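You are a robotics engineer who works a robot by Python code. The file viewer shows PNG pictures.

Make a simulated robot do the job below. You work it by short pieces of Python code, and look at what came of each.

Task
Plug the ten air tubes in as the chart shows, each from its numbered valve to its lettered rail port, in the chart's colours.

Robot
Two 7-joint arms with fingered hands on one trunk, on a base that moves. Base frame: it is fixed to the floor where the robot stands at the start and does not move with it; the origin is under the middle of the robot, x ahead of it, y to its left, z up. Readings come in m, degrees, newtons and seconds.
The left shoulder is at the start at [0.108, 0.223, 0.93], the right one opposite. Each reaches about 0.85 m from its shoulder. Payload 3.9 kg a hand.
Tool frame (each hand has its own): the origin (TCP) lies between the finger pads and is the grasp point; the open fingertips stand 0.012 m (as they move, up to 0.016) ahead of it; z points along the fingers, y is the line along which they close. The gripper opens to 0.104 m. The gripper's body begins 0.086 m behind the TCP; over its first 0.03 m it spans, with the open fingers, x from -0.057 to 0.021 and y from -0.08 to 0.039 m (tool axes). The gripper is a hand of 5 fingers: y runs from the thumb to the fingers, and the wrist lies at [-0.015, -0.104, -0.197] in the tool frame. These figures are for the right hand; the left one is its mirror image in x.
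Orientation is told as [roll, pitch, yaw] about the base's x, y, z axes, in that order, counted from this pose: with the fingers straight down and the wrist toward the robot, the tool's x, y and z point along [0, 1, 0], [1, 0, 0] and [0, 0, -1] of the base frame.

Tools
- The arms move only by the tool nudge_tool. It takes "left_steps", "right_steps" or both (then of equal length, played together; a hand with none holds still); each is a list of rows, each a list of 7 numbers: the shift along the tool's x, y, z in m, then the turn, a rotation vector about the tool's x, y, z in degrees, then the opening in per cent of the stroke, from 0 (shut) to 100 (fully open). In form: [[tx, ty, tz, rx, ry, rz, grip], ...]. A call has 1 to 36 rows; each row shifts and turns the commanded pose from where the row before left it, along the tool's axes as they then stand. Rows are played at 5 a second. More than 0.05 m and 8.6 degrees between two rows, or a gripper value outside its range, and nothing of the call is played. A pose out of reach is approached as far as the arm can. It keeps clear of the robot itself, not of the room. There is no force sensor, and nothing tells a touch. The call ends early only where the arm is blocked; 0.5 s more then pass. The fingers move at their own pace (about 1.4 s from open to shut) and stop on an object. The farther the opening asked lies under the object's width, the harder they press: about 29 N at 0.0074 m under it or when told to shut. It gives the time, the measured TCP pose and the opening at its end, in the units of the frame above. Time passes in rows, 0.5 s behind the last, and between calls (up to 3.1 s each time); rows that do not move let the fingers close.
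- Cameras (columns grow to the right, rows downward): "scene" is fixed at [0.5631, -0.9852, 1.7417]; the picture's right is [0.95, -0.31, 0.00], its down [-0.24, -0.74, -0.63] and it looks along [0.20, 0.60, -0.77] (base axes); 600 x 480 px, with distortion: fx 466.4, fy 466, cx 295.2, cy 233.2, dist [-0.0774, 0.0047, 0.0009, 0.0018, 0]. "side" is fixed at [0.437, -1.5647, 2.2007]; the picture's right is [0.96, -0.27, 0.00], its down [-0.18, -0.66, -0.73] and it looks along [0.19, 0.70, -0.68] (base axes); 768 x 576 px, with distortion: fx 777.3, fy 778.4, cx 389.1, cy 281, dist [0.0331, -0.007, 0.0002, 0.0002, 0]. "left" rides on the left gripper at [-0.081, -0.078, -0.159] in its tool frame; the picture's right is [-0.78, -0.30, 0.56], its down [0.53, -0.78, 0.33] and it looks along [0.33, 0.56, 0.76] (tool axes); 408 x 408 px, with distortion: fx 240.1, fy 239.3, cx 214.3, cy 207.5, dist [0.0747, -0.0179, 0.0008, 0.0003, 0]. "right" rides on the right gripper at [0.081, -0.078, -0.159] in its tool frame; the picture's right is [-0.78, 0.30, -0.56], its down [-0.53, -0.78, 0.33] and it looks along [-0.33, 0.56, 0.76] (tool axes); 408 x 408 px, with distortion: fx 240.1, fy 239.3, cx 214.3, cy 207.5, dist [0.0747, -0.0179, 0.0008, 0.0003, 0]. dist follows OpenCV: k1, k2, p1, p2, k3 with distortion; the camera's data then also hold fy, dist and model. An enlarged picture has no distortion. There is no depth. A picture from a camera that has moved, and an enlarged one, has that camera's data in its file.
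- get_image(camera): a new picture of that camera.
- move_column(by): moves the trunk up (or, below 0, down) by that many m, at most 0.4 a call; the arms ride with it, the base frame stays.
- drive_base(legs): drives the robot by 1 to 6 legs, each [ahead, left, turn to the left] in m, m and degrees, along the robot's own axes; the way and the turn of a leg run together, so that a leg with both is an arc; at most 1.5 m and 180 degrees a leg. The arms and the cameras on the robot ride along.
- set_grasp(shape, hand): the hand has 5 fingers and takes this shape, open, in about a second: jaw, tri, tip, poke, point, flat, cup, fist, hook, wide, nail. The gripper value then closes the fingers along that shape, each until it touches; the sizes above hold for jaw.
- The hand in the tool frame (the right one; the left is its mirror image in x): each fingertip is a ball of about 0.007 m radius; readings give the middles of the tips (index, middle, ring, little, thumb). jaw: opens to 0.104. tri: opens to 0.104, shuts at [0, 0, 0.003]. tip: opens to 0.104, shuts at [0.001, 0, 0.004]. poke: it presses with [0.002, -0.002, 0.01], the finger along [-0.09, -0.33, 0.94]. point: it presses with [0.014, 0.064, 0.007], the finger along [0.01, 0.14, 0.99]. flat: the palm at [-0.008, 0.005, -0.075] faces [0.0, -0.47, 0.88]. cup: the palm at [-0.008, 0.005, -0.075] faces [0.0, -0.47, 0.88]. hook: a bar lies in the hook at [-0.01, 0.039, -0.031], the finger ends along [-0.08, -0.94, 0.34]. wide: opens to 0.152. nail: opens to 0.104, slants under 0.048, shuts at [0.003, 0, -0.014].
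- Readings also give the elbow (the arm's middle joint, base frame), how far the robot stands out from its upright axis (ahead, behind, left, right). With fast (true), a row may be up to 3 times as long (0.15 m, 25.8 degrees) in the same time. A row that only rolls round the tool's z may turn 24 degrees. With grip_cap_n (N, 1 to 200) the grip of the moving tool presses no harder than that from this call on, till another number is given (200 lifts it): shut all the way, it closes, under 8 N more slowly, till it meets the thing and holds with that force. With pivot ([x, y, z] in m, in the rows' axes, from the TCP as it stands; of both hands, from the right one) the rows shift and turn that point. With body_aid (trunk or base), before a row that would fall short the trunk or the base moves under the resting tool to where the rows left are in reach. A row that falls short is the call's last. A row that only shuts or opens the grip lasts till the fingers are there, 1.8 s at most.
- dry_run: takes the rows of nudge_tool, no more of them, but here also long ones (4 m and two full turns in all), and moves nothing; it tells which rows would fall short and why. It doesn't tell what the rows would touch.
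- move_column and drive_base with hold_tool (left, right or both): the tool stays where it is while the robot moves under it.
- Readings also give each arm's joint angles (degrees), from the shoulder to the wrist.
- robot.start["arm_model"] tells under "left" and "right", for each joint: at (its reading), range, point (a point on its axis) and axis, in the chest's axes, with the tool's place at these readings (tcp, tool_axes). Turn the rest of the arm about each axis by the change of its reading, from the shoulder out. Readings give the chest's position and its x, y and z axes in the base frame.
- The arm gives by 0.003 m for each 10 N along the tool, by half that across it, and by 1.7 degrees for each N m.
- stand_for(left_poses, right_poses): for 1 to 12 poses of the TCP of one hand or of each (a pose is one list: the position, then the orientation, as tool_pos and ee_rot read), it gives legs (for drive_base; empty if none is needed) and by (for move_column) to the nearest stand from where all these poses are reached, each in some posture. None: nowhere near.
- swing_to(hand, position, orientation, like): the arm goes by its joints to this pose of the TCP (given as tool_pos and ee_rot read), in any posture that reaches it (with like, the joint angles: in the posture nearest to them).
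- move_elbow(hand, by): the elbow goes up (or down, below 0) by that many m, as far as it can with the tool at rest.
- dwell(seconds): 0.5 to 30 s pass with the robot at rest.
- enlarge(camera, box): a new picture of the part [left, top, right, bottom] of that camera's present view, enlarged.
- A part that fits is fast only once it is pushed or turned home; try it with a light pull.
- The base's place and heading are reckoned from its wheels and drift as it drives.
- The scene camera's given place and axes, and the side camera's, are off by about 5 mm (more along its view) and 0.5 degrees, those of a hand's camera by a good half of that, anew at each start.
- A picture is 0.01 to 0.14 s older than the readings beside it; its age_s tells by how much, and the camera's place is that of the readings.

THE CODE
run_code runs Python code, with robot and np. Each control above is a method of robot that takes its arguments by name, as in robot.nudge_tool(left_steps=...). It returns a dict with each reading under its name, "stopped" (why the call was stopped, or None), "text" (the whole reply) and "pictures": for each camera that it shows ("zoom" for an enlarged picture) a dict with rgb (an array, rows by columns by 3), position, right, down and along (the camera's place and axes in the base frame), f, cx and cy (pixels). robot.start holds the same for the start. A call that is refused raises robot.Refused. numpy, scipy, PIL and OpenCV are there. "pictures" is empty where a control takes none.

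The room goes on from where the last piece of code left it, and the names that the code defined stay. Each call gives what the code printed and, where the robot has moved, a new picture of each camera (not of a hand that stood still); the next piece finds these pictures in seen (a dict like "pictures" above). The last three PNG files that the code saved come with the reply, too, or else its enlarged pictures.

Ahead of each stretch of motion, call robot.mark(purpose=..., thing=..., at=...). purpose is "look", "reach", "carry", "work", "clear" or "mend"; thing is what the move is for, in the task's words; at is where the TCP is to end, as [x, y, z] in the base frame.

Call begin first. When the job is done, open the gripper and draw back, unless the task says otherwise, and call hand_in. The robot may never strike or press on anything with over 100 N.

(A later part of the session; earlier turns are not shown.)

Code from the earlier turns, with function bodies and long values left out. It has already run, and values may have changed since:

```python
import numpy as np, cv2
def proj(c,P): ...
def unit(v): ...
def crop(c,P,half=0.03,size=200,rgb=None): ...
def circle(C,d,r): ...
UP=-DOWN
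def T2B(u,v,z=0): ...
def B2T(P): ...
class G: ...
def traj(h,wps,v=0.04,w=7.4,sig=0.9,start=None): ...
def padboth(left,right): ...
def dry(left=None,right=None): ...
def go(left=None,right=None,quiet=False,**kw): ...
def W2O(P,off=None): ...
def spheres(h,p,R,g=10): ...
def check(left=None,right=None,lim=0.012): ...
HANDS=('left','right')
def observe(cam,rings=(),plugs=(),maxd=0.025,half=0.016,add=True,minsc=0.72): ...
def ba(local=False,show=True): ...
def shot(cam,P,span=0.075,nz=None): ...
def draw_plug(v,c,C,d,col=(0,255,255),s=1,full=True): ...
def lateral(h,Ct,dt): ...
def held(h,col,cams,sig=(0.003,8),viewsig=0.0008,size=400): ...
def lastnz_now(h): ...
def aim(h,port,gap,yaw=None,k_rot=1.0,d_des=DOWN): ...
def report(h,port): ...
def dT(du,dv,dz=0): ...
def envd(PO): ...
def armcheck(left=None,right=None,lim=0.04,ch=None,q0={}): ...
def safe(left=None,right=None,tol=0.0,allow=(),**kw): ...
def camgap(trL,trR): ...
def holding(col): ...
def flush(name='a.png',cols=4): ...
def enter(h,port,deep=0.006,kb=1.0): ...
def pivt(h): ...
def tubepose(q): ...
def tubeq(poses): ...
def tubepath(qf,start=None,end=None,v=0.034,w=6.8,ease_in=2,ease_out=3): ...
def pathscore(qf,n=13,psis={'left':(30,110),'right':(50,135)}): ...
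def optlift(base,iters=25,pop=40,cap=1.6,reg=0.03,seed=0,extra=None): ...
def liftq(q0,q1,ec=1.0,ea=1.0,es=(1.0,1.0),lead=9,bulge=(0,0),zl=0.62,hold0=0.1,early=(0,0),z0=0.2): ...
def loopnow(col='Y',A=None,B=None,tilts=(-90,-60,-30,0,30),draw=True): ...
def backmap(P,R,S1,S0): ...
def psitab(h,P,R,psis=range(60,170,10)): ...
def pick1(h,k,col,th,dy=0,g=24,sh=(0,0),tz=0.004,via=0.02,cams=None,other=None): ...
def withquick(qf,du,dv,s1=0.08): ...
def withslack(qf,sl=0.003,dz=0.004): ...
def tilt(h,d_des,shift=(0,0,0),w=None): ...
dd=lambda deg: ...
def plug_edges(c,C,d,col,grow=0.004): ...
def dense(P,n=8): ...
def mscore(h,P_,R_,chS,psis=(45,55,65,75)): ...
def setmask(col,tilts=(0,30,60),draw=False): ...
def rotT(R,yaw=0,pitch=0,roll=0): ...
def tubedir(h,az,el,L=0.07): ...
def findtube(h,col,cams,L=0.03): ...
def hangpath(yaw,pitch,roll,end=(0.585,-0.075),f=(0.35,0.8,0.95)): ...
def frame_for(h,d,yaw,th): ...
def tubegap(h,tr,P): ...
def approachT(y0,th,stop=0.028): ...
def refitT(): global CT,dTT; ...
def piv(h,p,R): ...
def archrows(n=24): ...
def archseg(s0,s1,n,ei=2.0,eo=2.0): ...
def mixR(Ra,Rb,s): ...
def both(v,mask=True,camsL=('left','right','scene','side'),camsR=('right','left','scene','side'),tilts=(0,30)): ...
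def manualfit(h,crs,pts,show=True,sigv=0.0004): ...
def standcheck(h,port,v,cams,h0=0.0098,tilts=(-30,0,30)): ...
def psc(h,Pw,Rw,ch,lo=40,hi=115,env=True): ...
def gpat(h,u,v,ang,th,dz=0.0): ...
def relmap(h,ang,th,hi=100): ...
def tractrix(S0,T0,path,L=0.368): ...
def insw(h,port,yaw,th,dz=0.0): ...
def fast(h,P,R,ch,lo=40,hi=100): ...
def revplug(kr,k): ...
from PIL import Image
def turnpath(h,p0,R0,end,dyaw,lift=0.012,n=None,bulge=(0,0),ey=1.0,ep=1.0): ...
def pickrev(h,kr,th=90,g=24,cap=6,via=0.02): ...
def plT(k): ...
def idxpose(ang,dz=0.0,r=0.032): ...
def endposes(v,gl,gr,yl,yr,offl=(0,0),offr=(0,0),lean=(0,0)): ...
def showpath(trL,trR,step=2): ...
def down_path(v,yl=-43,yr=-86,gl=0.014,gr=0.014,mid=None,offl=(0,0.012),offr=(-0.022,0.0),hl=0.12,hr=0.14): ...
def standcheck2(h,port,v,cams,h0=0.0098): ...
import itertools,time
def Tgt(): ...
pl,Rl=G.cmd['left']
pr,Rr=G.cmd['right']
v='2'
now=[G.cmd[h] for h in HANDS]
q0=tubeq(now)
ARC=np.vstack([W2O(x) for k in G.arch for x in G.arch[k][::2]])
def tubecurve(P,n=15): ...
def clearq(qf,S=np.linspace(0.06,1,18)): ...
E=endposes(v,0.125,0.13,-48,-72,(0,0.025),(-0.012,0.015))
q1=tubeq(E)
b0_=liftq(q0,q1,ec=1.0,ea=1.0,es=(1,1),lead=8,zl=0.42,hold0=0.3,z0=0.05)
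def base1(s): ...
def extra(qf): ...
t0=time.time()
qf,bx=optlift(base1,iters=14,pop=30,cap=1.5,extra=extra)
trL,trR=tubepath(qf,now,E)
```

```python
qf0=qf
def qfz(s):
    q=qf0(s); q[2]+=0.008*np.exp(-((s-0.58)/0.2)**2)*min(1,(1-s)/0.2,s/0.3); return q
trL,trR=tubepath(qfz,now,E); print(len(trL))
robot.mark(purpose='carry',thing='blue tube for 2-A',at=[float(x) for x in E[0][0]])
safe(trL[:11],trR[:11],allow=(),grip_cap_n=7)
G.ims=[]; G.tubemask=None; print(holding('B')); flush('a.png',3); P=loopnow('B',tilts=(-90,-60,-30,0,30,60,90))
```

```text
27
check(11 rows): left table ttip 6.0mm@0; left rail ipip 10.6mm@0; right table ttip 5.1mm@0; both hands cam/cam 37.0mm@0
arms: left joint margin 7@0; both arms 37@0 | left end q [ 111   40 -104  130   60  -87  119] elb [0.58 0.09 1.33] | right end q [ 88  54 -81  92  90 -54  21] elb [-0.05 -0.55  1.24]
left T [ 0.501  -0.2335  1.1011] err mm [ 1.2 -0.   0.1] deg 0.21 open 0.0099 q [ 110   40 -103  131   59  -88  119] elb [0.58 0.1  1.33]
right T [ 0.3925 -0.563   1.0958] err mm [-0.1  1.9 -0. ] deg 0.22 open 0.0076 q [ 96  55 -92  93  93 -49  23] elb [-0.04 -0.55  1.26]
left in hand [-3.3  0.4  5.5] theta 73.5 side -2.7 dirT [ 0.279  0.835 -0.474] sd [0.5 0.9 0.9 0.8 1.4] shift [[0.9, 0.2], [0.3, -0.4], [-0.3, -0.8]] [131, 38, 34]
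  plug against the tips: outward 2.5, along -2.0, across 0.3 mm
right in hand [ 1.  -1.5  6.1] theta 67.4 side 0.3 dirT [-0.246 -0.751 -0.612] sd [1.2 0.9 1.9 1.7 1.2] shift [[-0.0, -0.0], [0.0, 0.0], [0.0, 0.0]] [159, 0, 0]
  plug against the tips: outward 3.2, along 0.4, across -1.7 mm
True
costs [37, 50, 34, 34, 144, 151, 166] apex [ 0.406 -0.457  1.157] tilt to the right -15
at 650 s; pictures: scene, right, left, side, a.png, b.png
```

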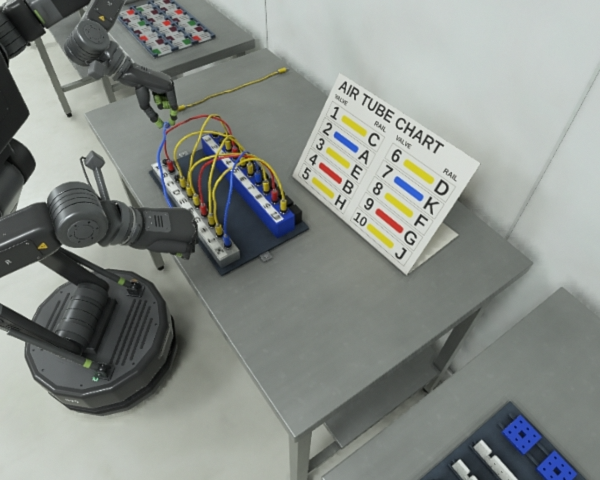

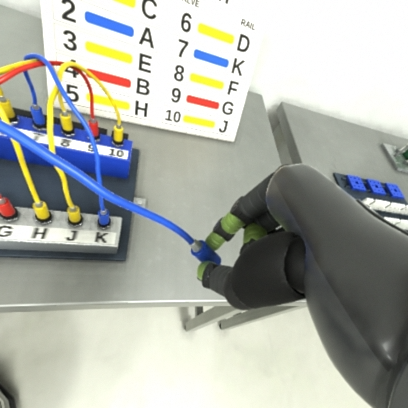

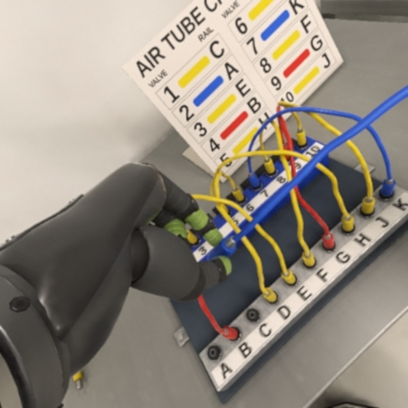

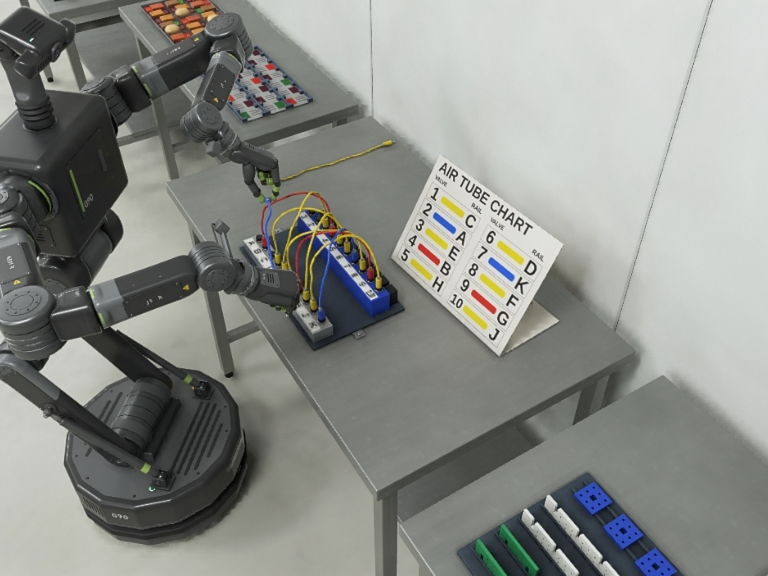

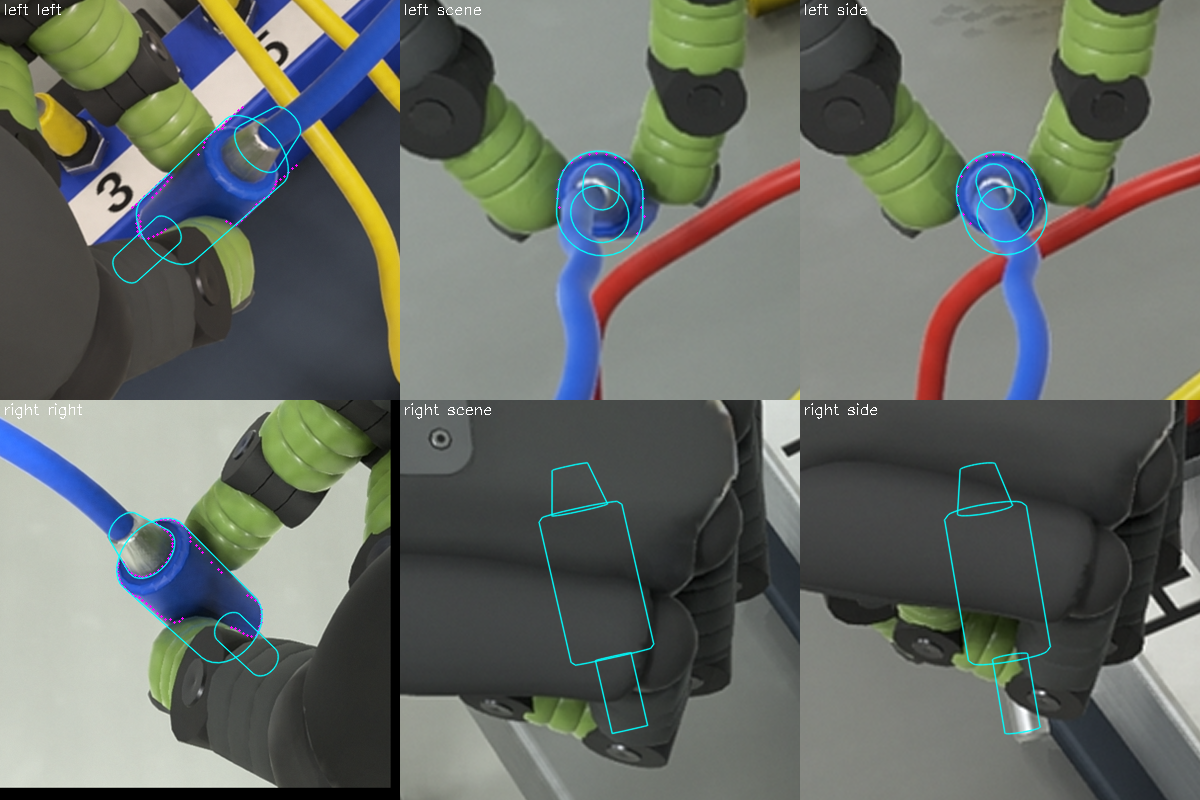

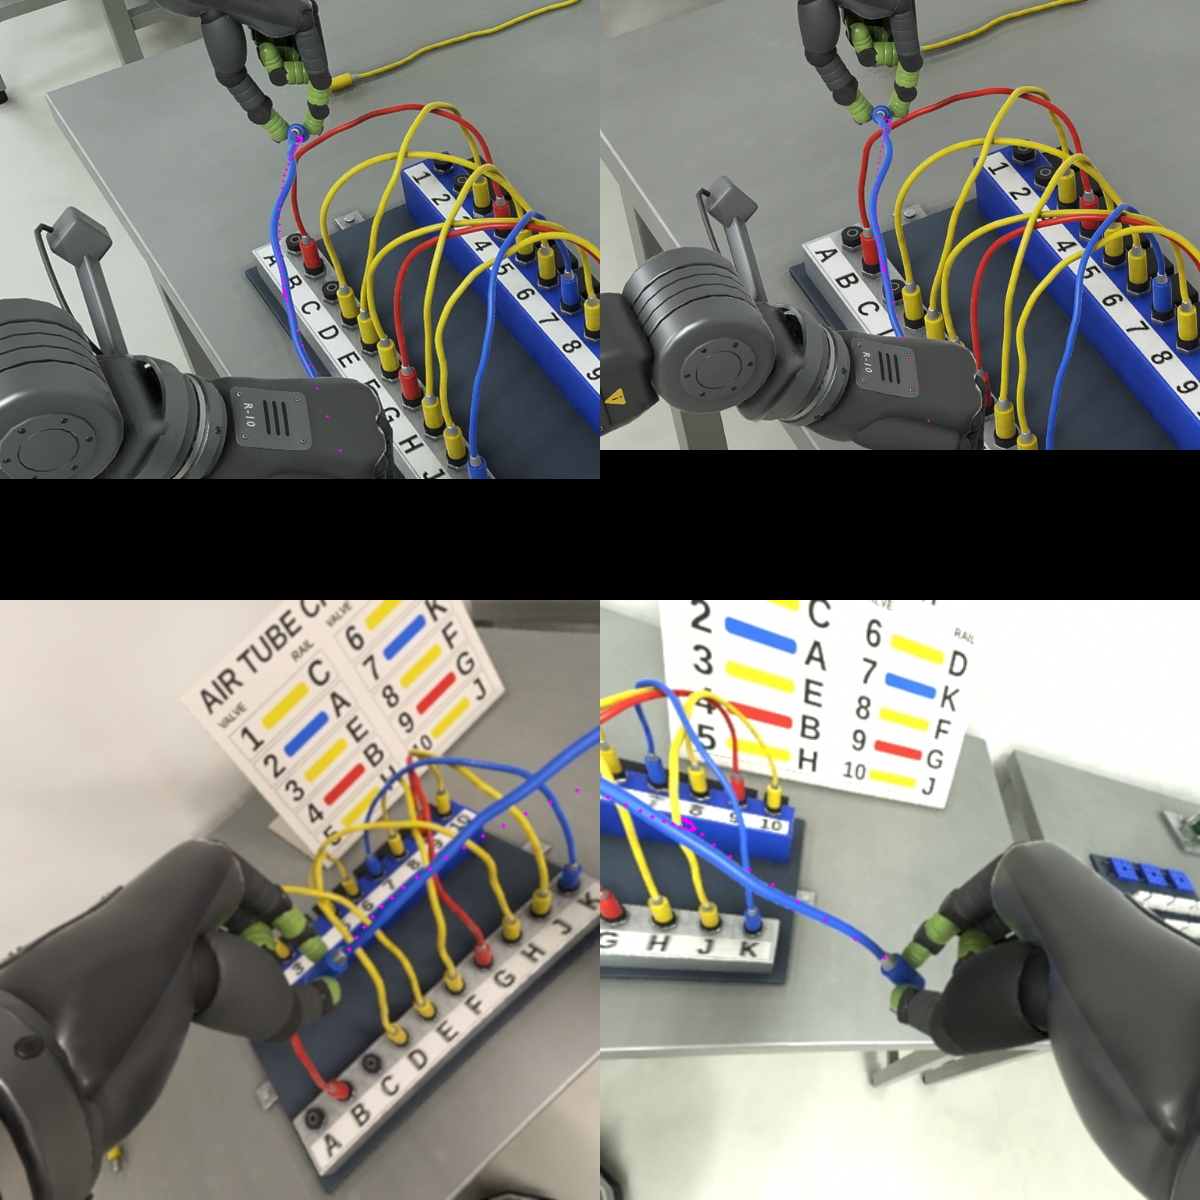

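```python
th=np.radians(63); G.inh['left']=(np.array([-0.003,-0.001,0.004]),unit(np.array([np.sin(th),-0.04,np.cos(th)])))
E2=endposes('2',0.03,0.03,-45,-74)
a=trL[11:-2]; b=trR[11:-2]
def tail(h,rows,Ee,off):
    P,R=Ee; return rows+traj(h,[(P+UP*0.075+dT(*off),mixR(rows[-1][1],R,0.8),0,0.026),(P+UP*0.02+dT(*off)*0.2,R,0,0.022),(P,R,0,0.012)],start=rows[-1],sig=0.8)
a=tail('left',a,E2[0],(0,0.018)); b=tail('right',b,E2[1],(-0.008,0.012))
# ease in from rest
def easein(h,rows):
    p,R=G.cmd[h]; return [(p+(rows[0][0]-p)*0.4,mixR(R,rows[0][1],0.4),0)]+rows
a=easein('left',a); b=easein('right',b)
d,n=padboth(a,b); showpath(d['left'],d['right'],2); camgap(a,b); check(a,b); armcheck(a,b); dry(a,b)
```

```text
0 [ 0.499 -0.26   1.114] az  68 pit 40 [ 0.384 -0.547  1.105] az-110 pit 39 span 0.310
2 [ 0.538 -0.243  1.125] az  59 pit 45 [ 0.383 -0.5    1.114] az-118 pit 45 span 0.299
4 [ 0.58  -0.225  1.131] az  48 pit 52 [ 0.39  -0.435  1.117] az-128 pit 52 span 0.284
6 [ 0.615 -0.208  1.128] az  37 pit 58 [ 0.403 -0.37   1.111] az-137 pit 59 span 0.267
8 [ 0.639 -0.195  1.119] az  28 pit 64 [ 0.419 -0.31   1.1  ] az-144 pit 65 span 0.249
10 [ 0.654 -0.183  1.109] az  19 pit 71 [ 0.437 -0.249  1.089] az-151 pit 71 span 0.228
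12 [ 0.661 -0.171  1.098] az   9 pit 78 [ 0.459 -0.188  1.079] az-156 pit 78 span 0.203
14 [ 0.658 -0.157  1.093] az   5 pit 84 [ 0.482 -0.137  1.076] az-146 pit 84 span 0.178
16 [ 0.657 -0.158  1.078] az   6 pit 87 [ 0.488 -0.13   1.061] az-147 pit 87 span 0.171
18 [ 0.657 -0.166  1.038] az   6 pit 90 [ 0.497 -0.13   1.02 ] az-149 pit 89 span 0.164
20 [ 0.657 -0.173  1.007] az   6 pit 90 [ 0.501 -0.135  0.986] az-149 pit 90 span 0.162
22 [ 0.657 -0.175  0.998] az 128 pit 90 [ 0.502 -0.137  0.976] az-158 pit 90 span 0.161
22 [ 0.657 -0.175  0.998] az 128 pit 90 [ 0.502 -0.137  0.976] az-158 pit 90 span 0.161
[221, 230, 244, 258, 269, 279, 272, 261, 248, 235, 221, 205, 189, 172, 158, 156, 149, 143, 140, 138, 137, 136, 136]
check(23 rows): right arches idip 6.4mm@22
arms: left joint margin 5@17; right joint margin 8@19 | left end q [ 44  68 -62  84 156 -36 -22] elb [0.54 0.26 1.15] | right end q [  48    0 -102  106  -25  -92  164] elb [ 0.16 -0.37  1.02]
dry(23 rows): every row is in reach
left fingertips at the last pose, as now bent (base frame): [[0.689, 0.031, 0.977], [0.701, 0.089, 0.995], [0.706, 0.102, 0.983], [0.709, 0.113, 0.975], [0.668, 0.044, 0.975]]
right fingertips at the last pose, as now bent (base frame): [[0.522, 0.012, 0.96], [0.464, -0.009, 0.974], [0.452, -0.014, 0.962], [0.444, -0.018, 0.953], [0.507, 0.031, 0.957]]
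at 650 s; pictures: scene, side
```

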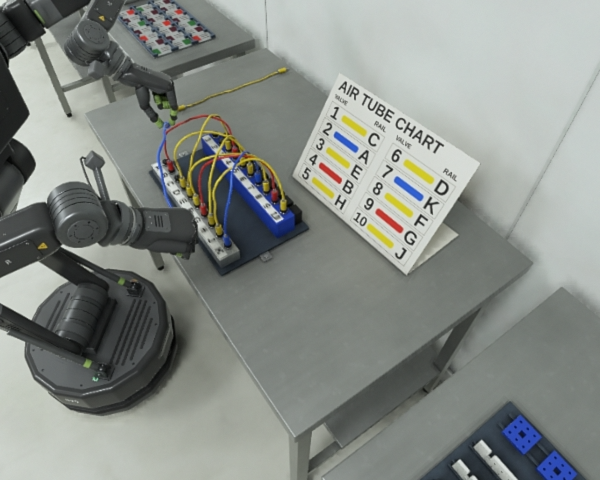

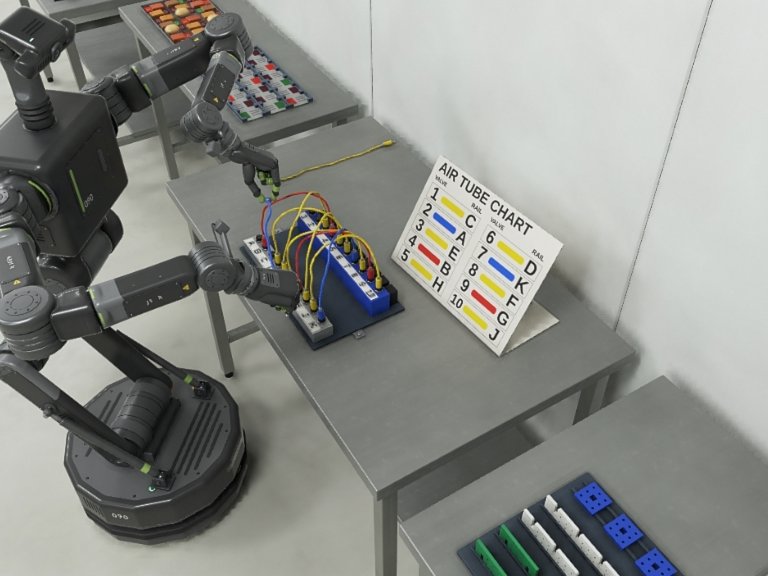

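```python
robot.mark(purpose='carry',thing='blue tube for 2-A',at=[float(x) for x in a[-1][0]])
safe(a,b,grip_cap_n=6)
G.ims=[]
for h in HANDS: observe(h,rings=['1','2','A','C'],half=0.008)
ba(local=True,show=True); G.ims=[]; G.tubemask=None
held('left','B',('left','right','side'),sig=(0.002,6),size=450); lateral('left',*G.inh['left']); report('left','2')
held('right','B',('right','left','side'),sig=(0.002,6),size=450); lateral('right',*G.inh['right']); report('right','A'); flush('a.png',3)
```

```text
check(23 rows): right arches idip 6.4mm@22
arms: left joint margin 5@17; right joint margin 8@19 | left end q [ 44  68 -62  84 156 -36 -22] elb [0.54 0.26 1.15] | right end q [  48    0 -102  106  -25  -92  164] elb [ 0.16 -0.37  1.02]
left T [ 0.664  -0.1506  0.9786] err mm [0.3 3.6 0.1] deg 0.46 open 0.0086 q [ 47  69 -67  85 160 -35 -25] elb [0.53 0.28 1.16]
right T [ 0.497  -0.1255  0.9603] err mm [-0.3  0.4  1.6] deg 0.25 open 0.0077 q [ 35   1 -91 107 -34 -85 152] elb [ 0.12 -0.33  0.98]
left 1(0.2,-0.2) C(-0.7,-1.3)
right 1(0.4,0.5)
off [ -0.5 -17.1] -1.37 rms 0.24
 nz right [ 0.6 -0.2 -0. ] [0.03 0.07 0.01]
 nz right [-0.1  0.1 -0.2] [-0.01 -0.01  0.01]
 nz left [-0.   0.6  0.8] [-0.03 -0.07  0.09]
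 nz right [ 0.1 -0.   0. ] [ 0.    0.02 -0.  ]
left in hand [-1.8  1.   8.2] theta 59.6 side 0.1 dirT [-0.013 -0.072 -0.997] sd [0.5 0.6 0.6 0.7 0.8] shift [[0.3, 0.3], [-0.7, 0.1], [0.1, -0.3]] [125, 105, 80]
  plug against the tips: outward 4.5, along 1.3, across 0.9 mm
  left -> 2: tip off (u,v) -0.23 -2.53, height 26.06 mm; lean -0.7 -4.1 deg
right in hand [ 1.4 -1.2  6.6] theta 64.8 side -0.9 dirT [ 0.038  0.032 -0.999] sd [0.7 0.7 0.8 0.9 1.1] shift [[-0.1, -0.1], [-0.3, 0.1]] [91, 59]
  plug against the tips: outward 3.7, along 0.4, across -1.4 mm
  right -> A: tip off (u,v) 1.29 0.82, height 31.90 mm; lean 2.2 1.8 deg
at 656 s; pictures: scene, right, left, side, a.png
```

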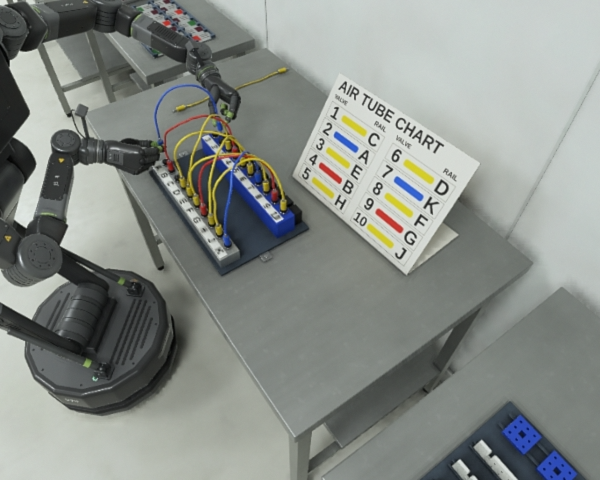

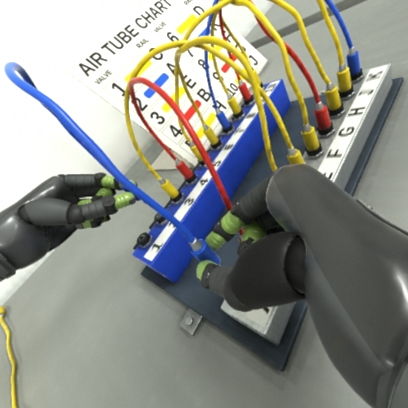

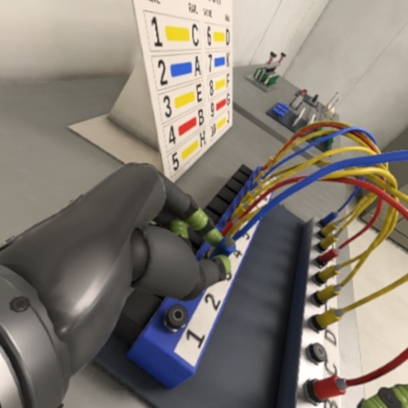

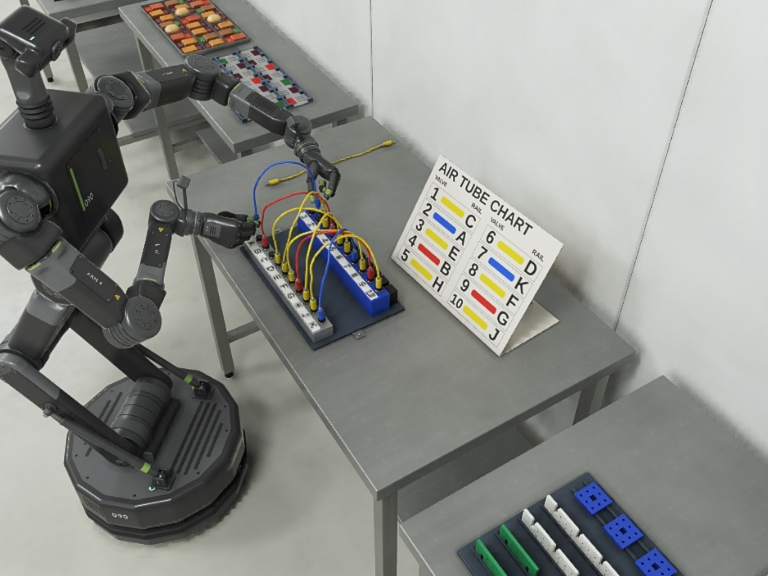

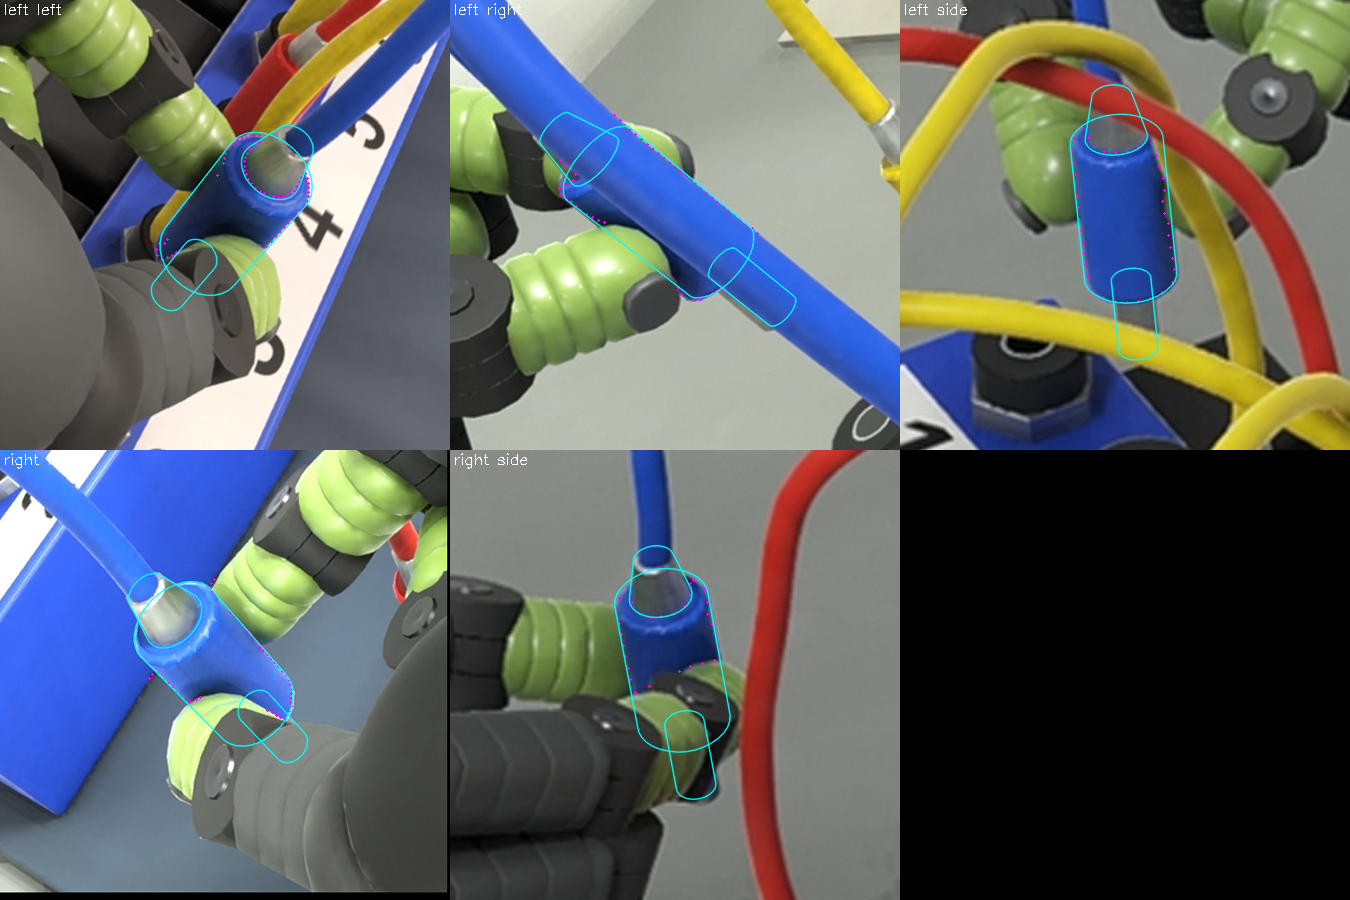

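```python
def meas2(size=450):
    G.ims=[]
    held('left','B',('left','scene','side'),sig=(0.002,5),size=size); lateral('left',*G.inh['left']); a=report('left','2')
    held('right','B',('right','scene','side'),sig=(0.002,5),size=size); lateral('right',*G.inh['right']); b=report('right','A'); flush('a.png',3); return a,b
ea,eb=meas2()
if np.abs(ea[:2]).max()<5 and np.abs(eb[:2]).max()<5:
    rows=[]
    for h,port in (('left','2'),('right','A')):
        P,R=aim(h,port,0.005); rows.append(traj(h,[(P+UP*0.006,R,0,0.011),(P,R,0,0.005)],sig=0.5))
    robot.mark(purpose='carry',thing='blue tube for 2-A',at=[float(x) for x in rows[0][-1][0]])
    safe(*rows,allow=('ports',),grip_cap_n=5)
    G.ims=[]
    for h in HANDS: observe(h,rings=['1','C'],half=0.006)
    ba(local=True,show=False); meas2()
```

```text
left in hand [-1.9  1.3  8.6] theta 58.4 side 0.9 dirT [-0.017 -0.097 -0.995] sd [0.5 0.7 0.6 0.9 0.6] shift [[0.2, 0.3], [0.1, -0.1], [0.2, -0.1]] [131, 75, 81]
  plug against the tips: outward 4.9, along 1.5, across 1.2 mm
  left -> 2: tip off (u,v) -0.31 -3.61, height 26.01 mm; lean -1.0 -5.6 deg
right in hand [ 1.2 -1.1  6.8] theta 64.8 side -0.8 dirT [ 0.039  0.031 -0.999] sd [0.5 0.7 0.7 0.9 0.9] shift [[-0.3, -0.2], [-0.4, 0.2], [-0.1, 0.0]] [90, 57, 58]
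  plug against the tips: outward 3.9, along 0.6, across -1.3 mm
  right -> A: tip off (u,v) 1.63 0.79, height 31.83 mm; lean 2.2 1.8 deg
check(5 rows): right arches idip 6.0mm@1; right ports itip 9.6mm@4; right ports idip 5.7mm@4
arms: left joint margin 7@0 | left end q [ 49  68 -69  84 149 -34 -16] elb [0.55 0.26 1.15] | right end q [ 35   2 -92 104 -34 -84 152] elb [ 0.11 -0.34  0.97]
left T [ 0.6625 -0.1512  0.9586] err mm [-0.5  1.8  0.3] deg 0.40 open 0.0086 q [ 43  67 -62  85 145 -35 -13] elb [0.53 0.27 1.15]
right T [ 0.4972 -0.1247  0.9357] err mm [0.2 1.2 3.5] deg 0.28 open 0.0077 q [ 34   1 -92 103 -35 -84 152] elb [ 0.12 -0.33  0.97]
left C(-1.0,-1.4)
right 1(3.8,1.5)
left in hand [-2.1  1.2  8.2] theta 58.2 side 1.1 dirT [-0.003 -0.004 -1.   ] sd [0.5 0.7 0.6 0.8 0.5] shift [[0.1, 0.0], [0.0, -0.1], [-0.0, 0.0]] [143, 67, 74]
  plug against the tips: outward 4.6, along 1.2, across 1.1 mm
  left -> 2: tip off (u,v) -0.57 -1.05, height 6.22 mm; lean -0.2 -0.2 deg
right in hand [ 1.5 -1.2  6.6] theta 64.5 side -1.0 dirT [ 0.002  0.002 -1.   ] sd [0.5 0.7 0.7 0.7 0.9] shift [[-0.1, 0.0], [-0.1, 0.1], [0.0, 0.0]] [176, 53, 56]
  plug against the tips: outward 3.8, along 0.3, across -1.4 mm
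  right -> A: tip off (u,v) -0.40 0.17, height 5.86 mm; lean 0.1 0.1 deg
at 657 s; pictures: scene, right, left, side, a.png
```

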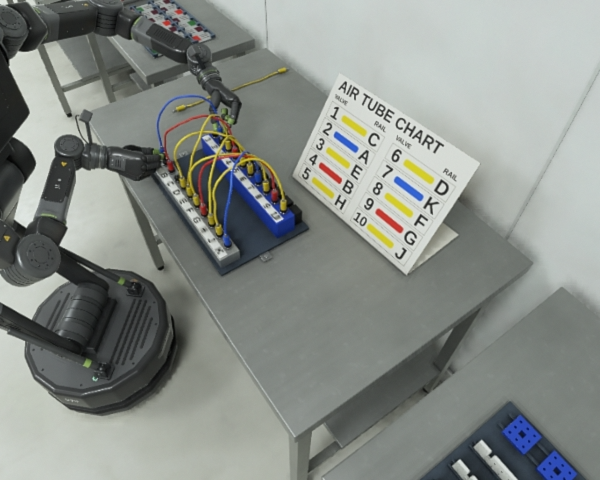

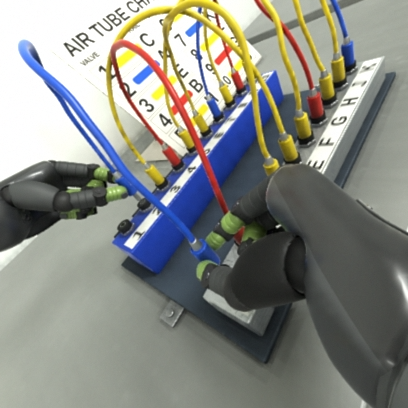

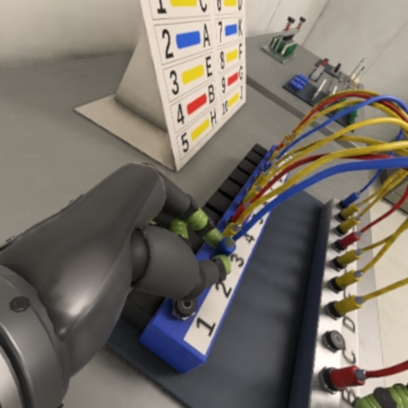

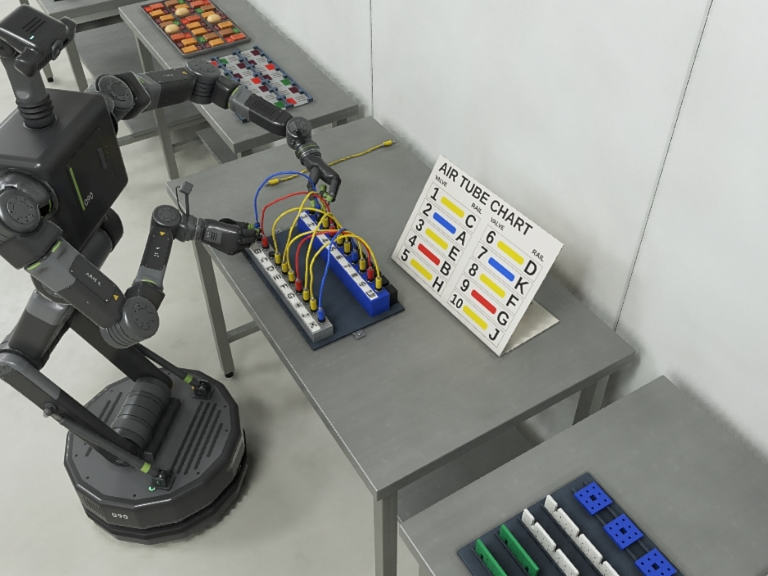

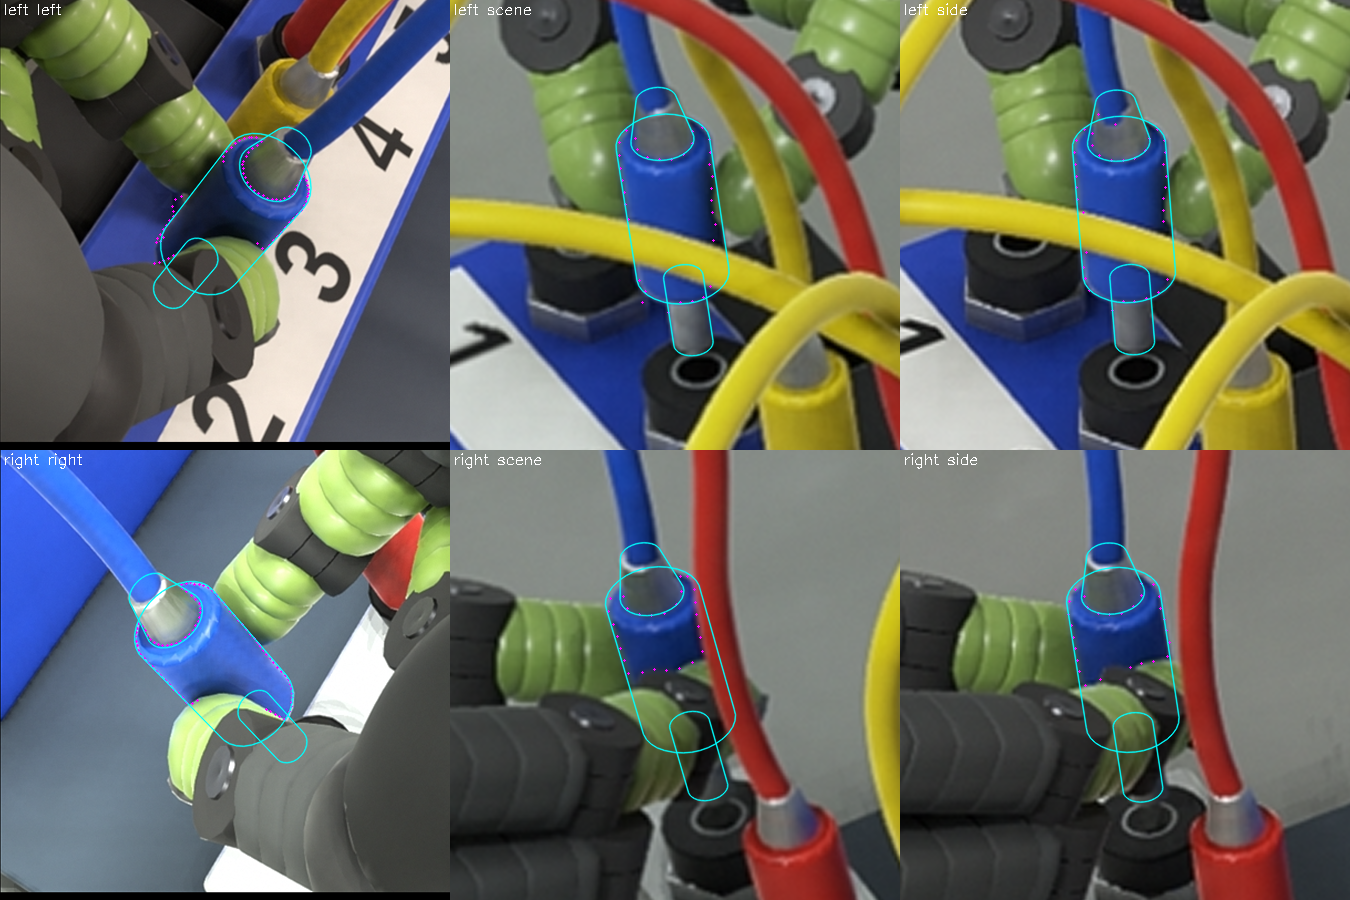

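```python
z=shot('right',G.po['2']+UP*0.008,0.05,nz=lastnz_now('right')); im=z['rgb'].copy(); draw_plug(im,z,*G.plug['left'])
for q in proj(z,circle(G.po['2'],UP,0.0036)): cv2.circle(im,(int(round(q[0])),int(round(q[1]))),1,(255,0,255),-1)
Image.fromarray(np.hstack([z['rgb'],im])).resize((1400,700)).save('b.png')
print(B2T(z['position']-G.po['2']),B2T(z['right']),B2T(z['down']))
```

```text
[-0.2864  0.0816  0.1505] [-0.7207 -0.5227 -0.4554] [-0.146   0.7566 -0.6374]
at 657 s; pictures: b.png
```

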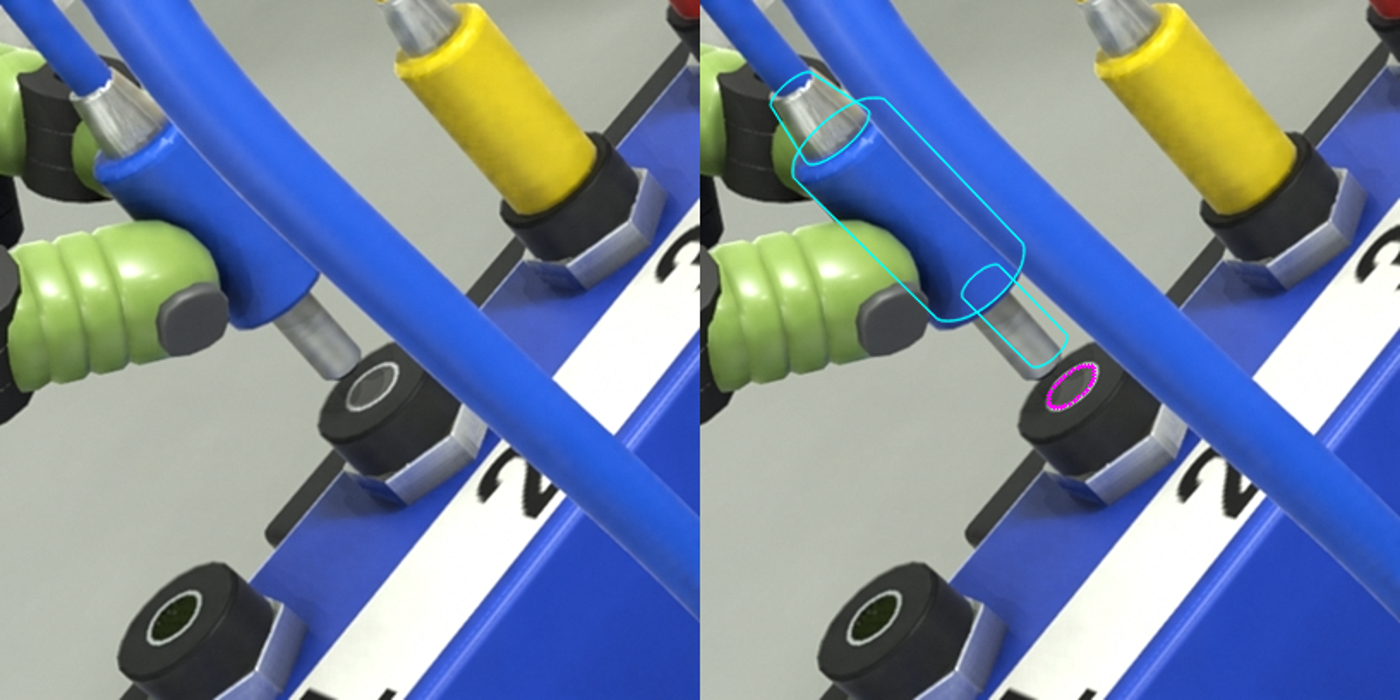

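```python
C,d=G.plug['left']; G.plug['left']=(C+T2B(0.0002,0.0013,-0.0003),d)
a,b=enter('left','2',deep=0.005,kb=0.0),enter('right','A',deep=0.005,kb=0.0)
robot.mark(purpose='work',thing='blue tube into valve 2 and port A',at=[float(x) for x in a[-1][0]])
safe(a,b,allow=('ports',),grip_cap_n=5)
G.ims=[]
for h in HANDS: observe(h,rings=['1','C'],half=0.006)
ba(local=True,show=False); meas2()
z=shot('right',G.po['2']+UP*0.008,0.05,nz=lastnz_now('right')); Image.fromarray(z['rgb']).resize((600,600)).save('b.png')
```

```text
check(5 rows): right ports itip 9.3mm@2; right ports idip 1.8mm@3; right arches idip 6.3mm@1; right rail rpip 10.8mm@4
arms: clear | left end q [ 44  66 -64  83 146 -35 -15] elb [0.54 0.26 1.14] | right end q [ 34   2 -93 102 -35 -83 154] elb [ 0.11 -0.34  0.97]
left T [ 0.6628 -0.1509  0.9467] err mm [-0.7  2.4 -0.7] deg 0.58 open 0.0093 q [ 40  66 -58  83 143 -36 -14] elb [0.53 0.27 1.14]
right T [ 0.4969 -0.1246  0.9265] err mm [-0.5  1.3  5.2] deg 0.38 open 0.0074 q [ 33   1 -92 102 -36 -83 153] elb [ 0.12 -0.33  0.97]
left C(-0.4,-0.5)
right 1(1.8,0.7)
left in hand [-4.9  0.2  7.5] theta 57.3 side 4.2 dirT [ 0.024 -0.056 -0.998] sd [0.5 0.7 0.6 0.8 0.5] shift [[-0.2, 0.1], [0.1, 0.0], [-0.0, 0.2]] [139, 55, 66]
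  plug against the tips: outward 5.1, along -1.8, across 0.1 mm
  left -> 2: tip off (u,v) -1.21 -1.96, height -2.69 mm; lean 1.3 -3.2 deg
right in hand [ 4.9 -1.9  5.3] theta 61.1 side 2.9 dirT [ 0.083 -0.047 -0.995] sd [0.5 0.7 0.7 0.8 0.8] shift [[0.0, 0.2], [0.2, 0.4], [0.0, 0.1]] [182, 56, 62]
  plug against the tips: outward 3.7, along -3.2, across -2.1 mm
  right -> A: tip off (u,v) 1.78 0.47, height 0.98 mm; lean 4.8 -2.7 deg
at 659 s; pictures: scene, right, left, side, a.png, b.png
```

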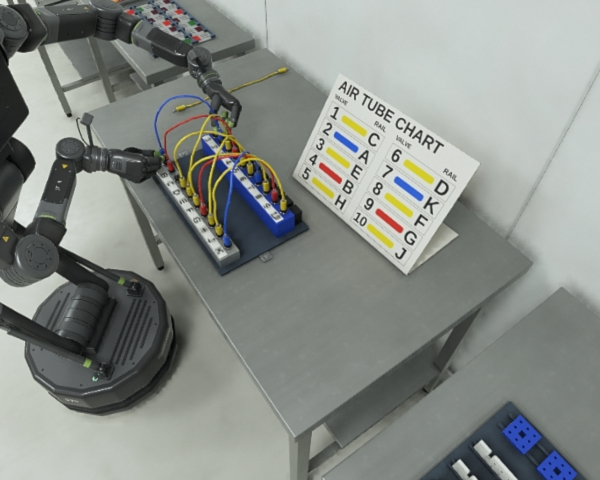

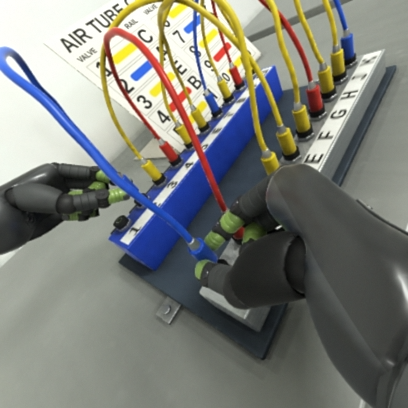

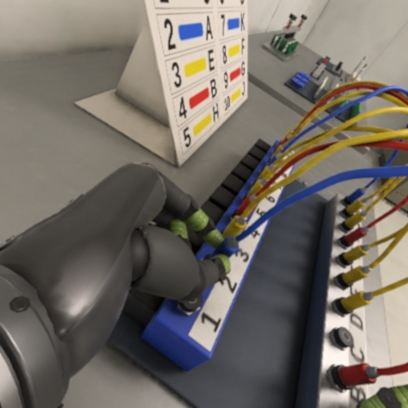

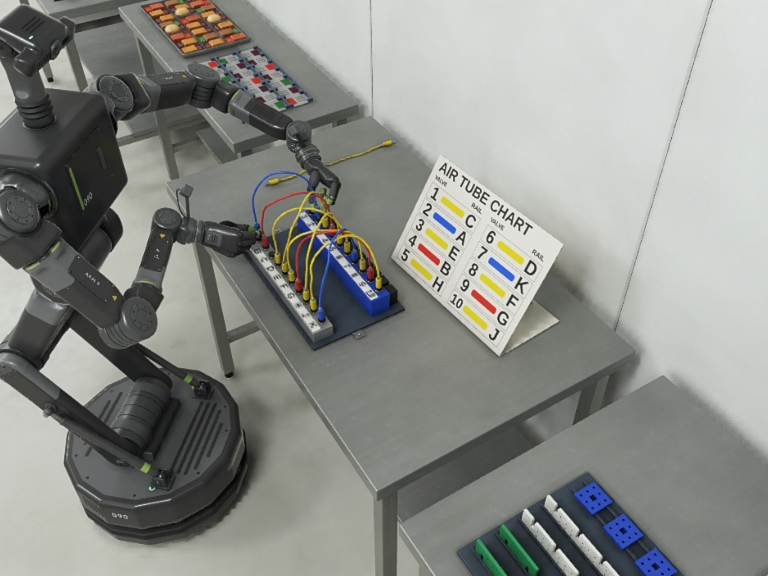

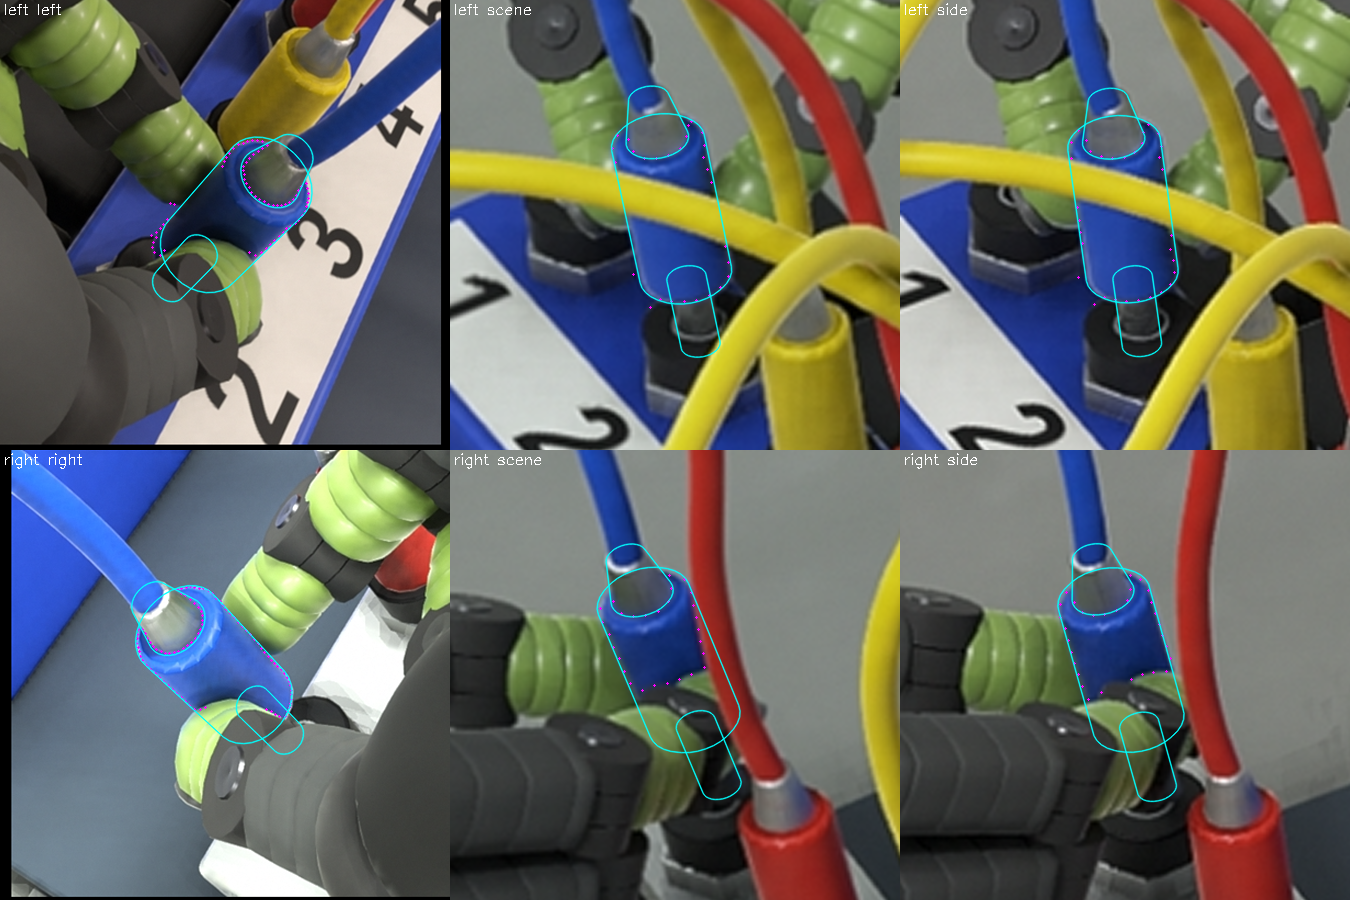

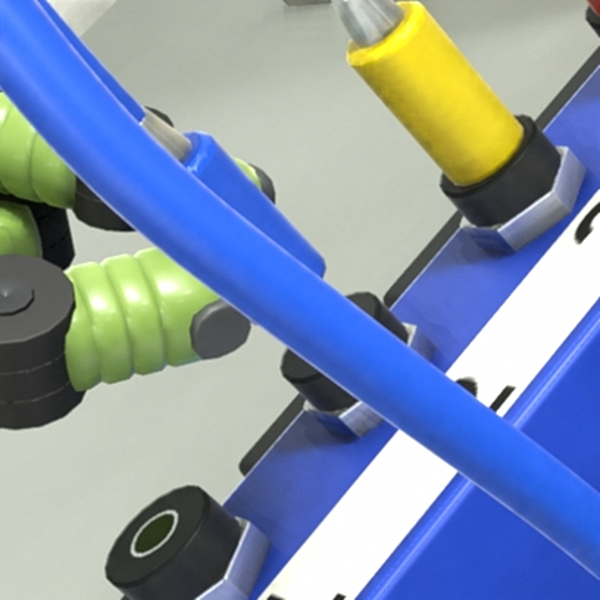

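```python
ims=[]
for c in ('scene','side','right'):
    z=shot(c,G.po['A']+UP*0.008,0.045,nz=lastnz_now(c)); im=z['rgb'].copy(); 
    for q in proj(z,circle(G.po['A'],UP,0.0036)): cv2.circle(im,(int(round(q[0])),int(round(q[1]))),1,(255,0,255),-1)
    ims.append(crop(z,G.po['A']+UP*0.008,0.022,520,im))
Image.fromarray(np.hstack(ims)).save('a.png')
P=loopnow('B',tilts=(-60,-30,0,30)); print(np.array([B2T(x) for x in P[::6]]).round(3))
```

```text
costs [87, 132, 13, 13] apex [ 0.564 -0.155  1.089] tilt to the right 2
[[ 0.654 -0.174  0.966]
 [ 0.649 -0.174  1.003]
 [ 0.638 -0.174  1.04 ]
 [ 0.619 -0.171  1.07 ]
 [ 0.593 -0.164  1.087]
 [ 0.564 -0.155  1.089]
 [ 0.536 -0.145  1.077]
 [ 0.515 -0.136  1.053]
 [ 0.503 -0.131  1.02 ]
 [ 0.5   -0.13   0.982]]
at 659 s; pictures: a.png, b.png
```

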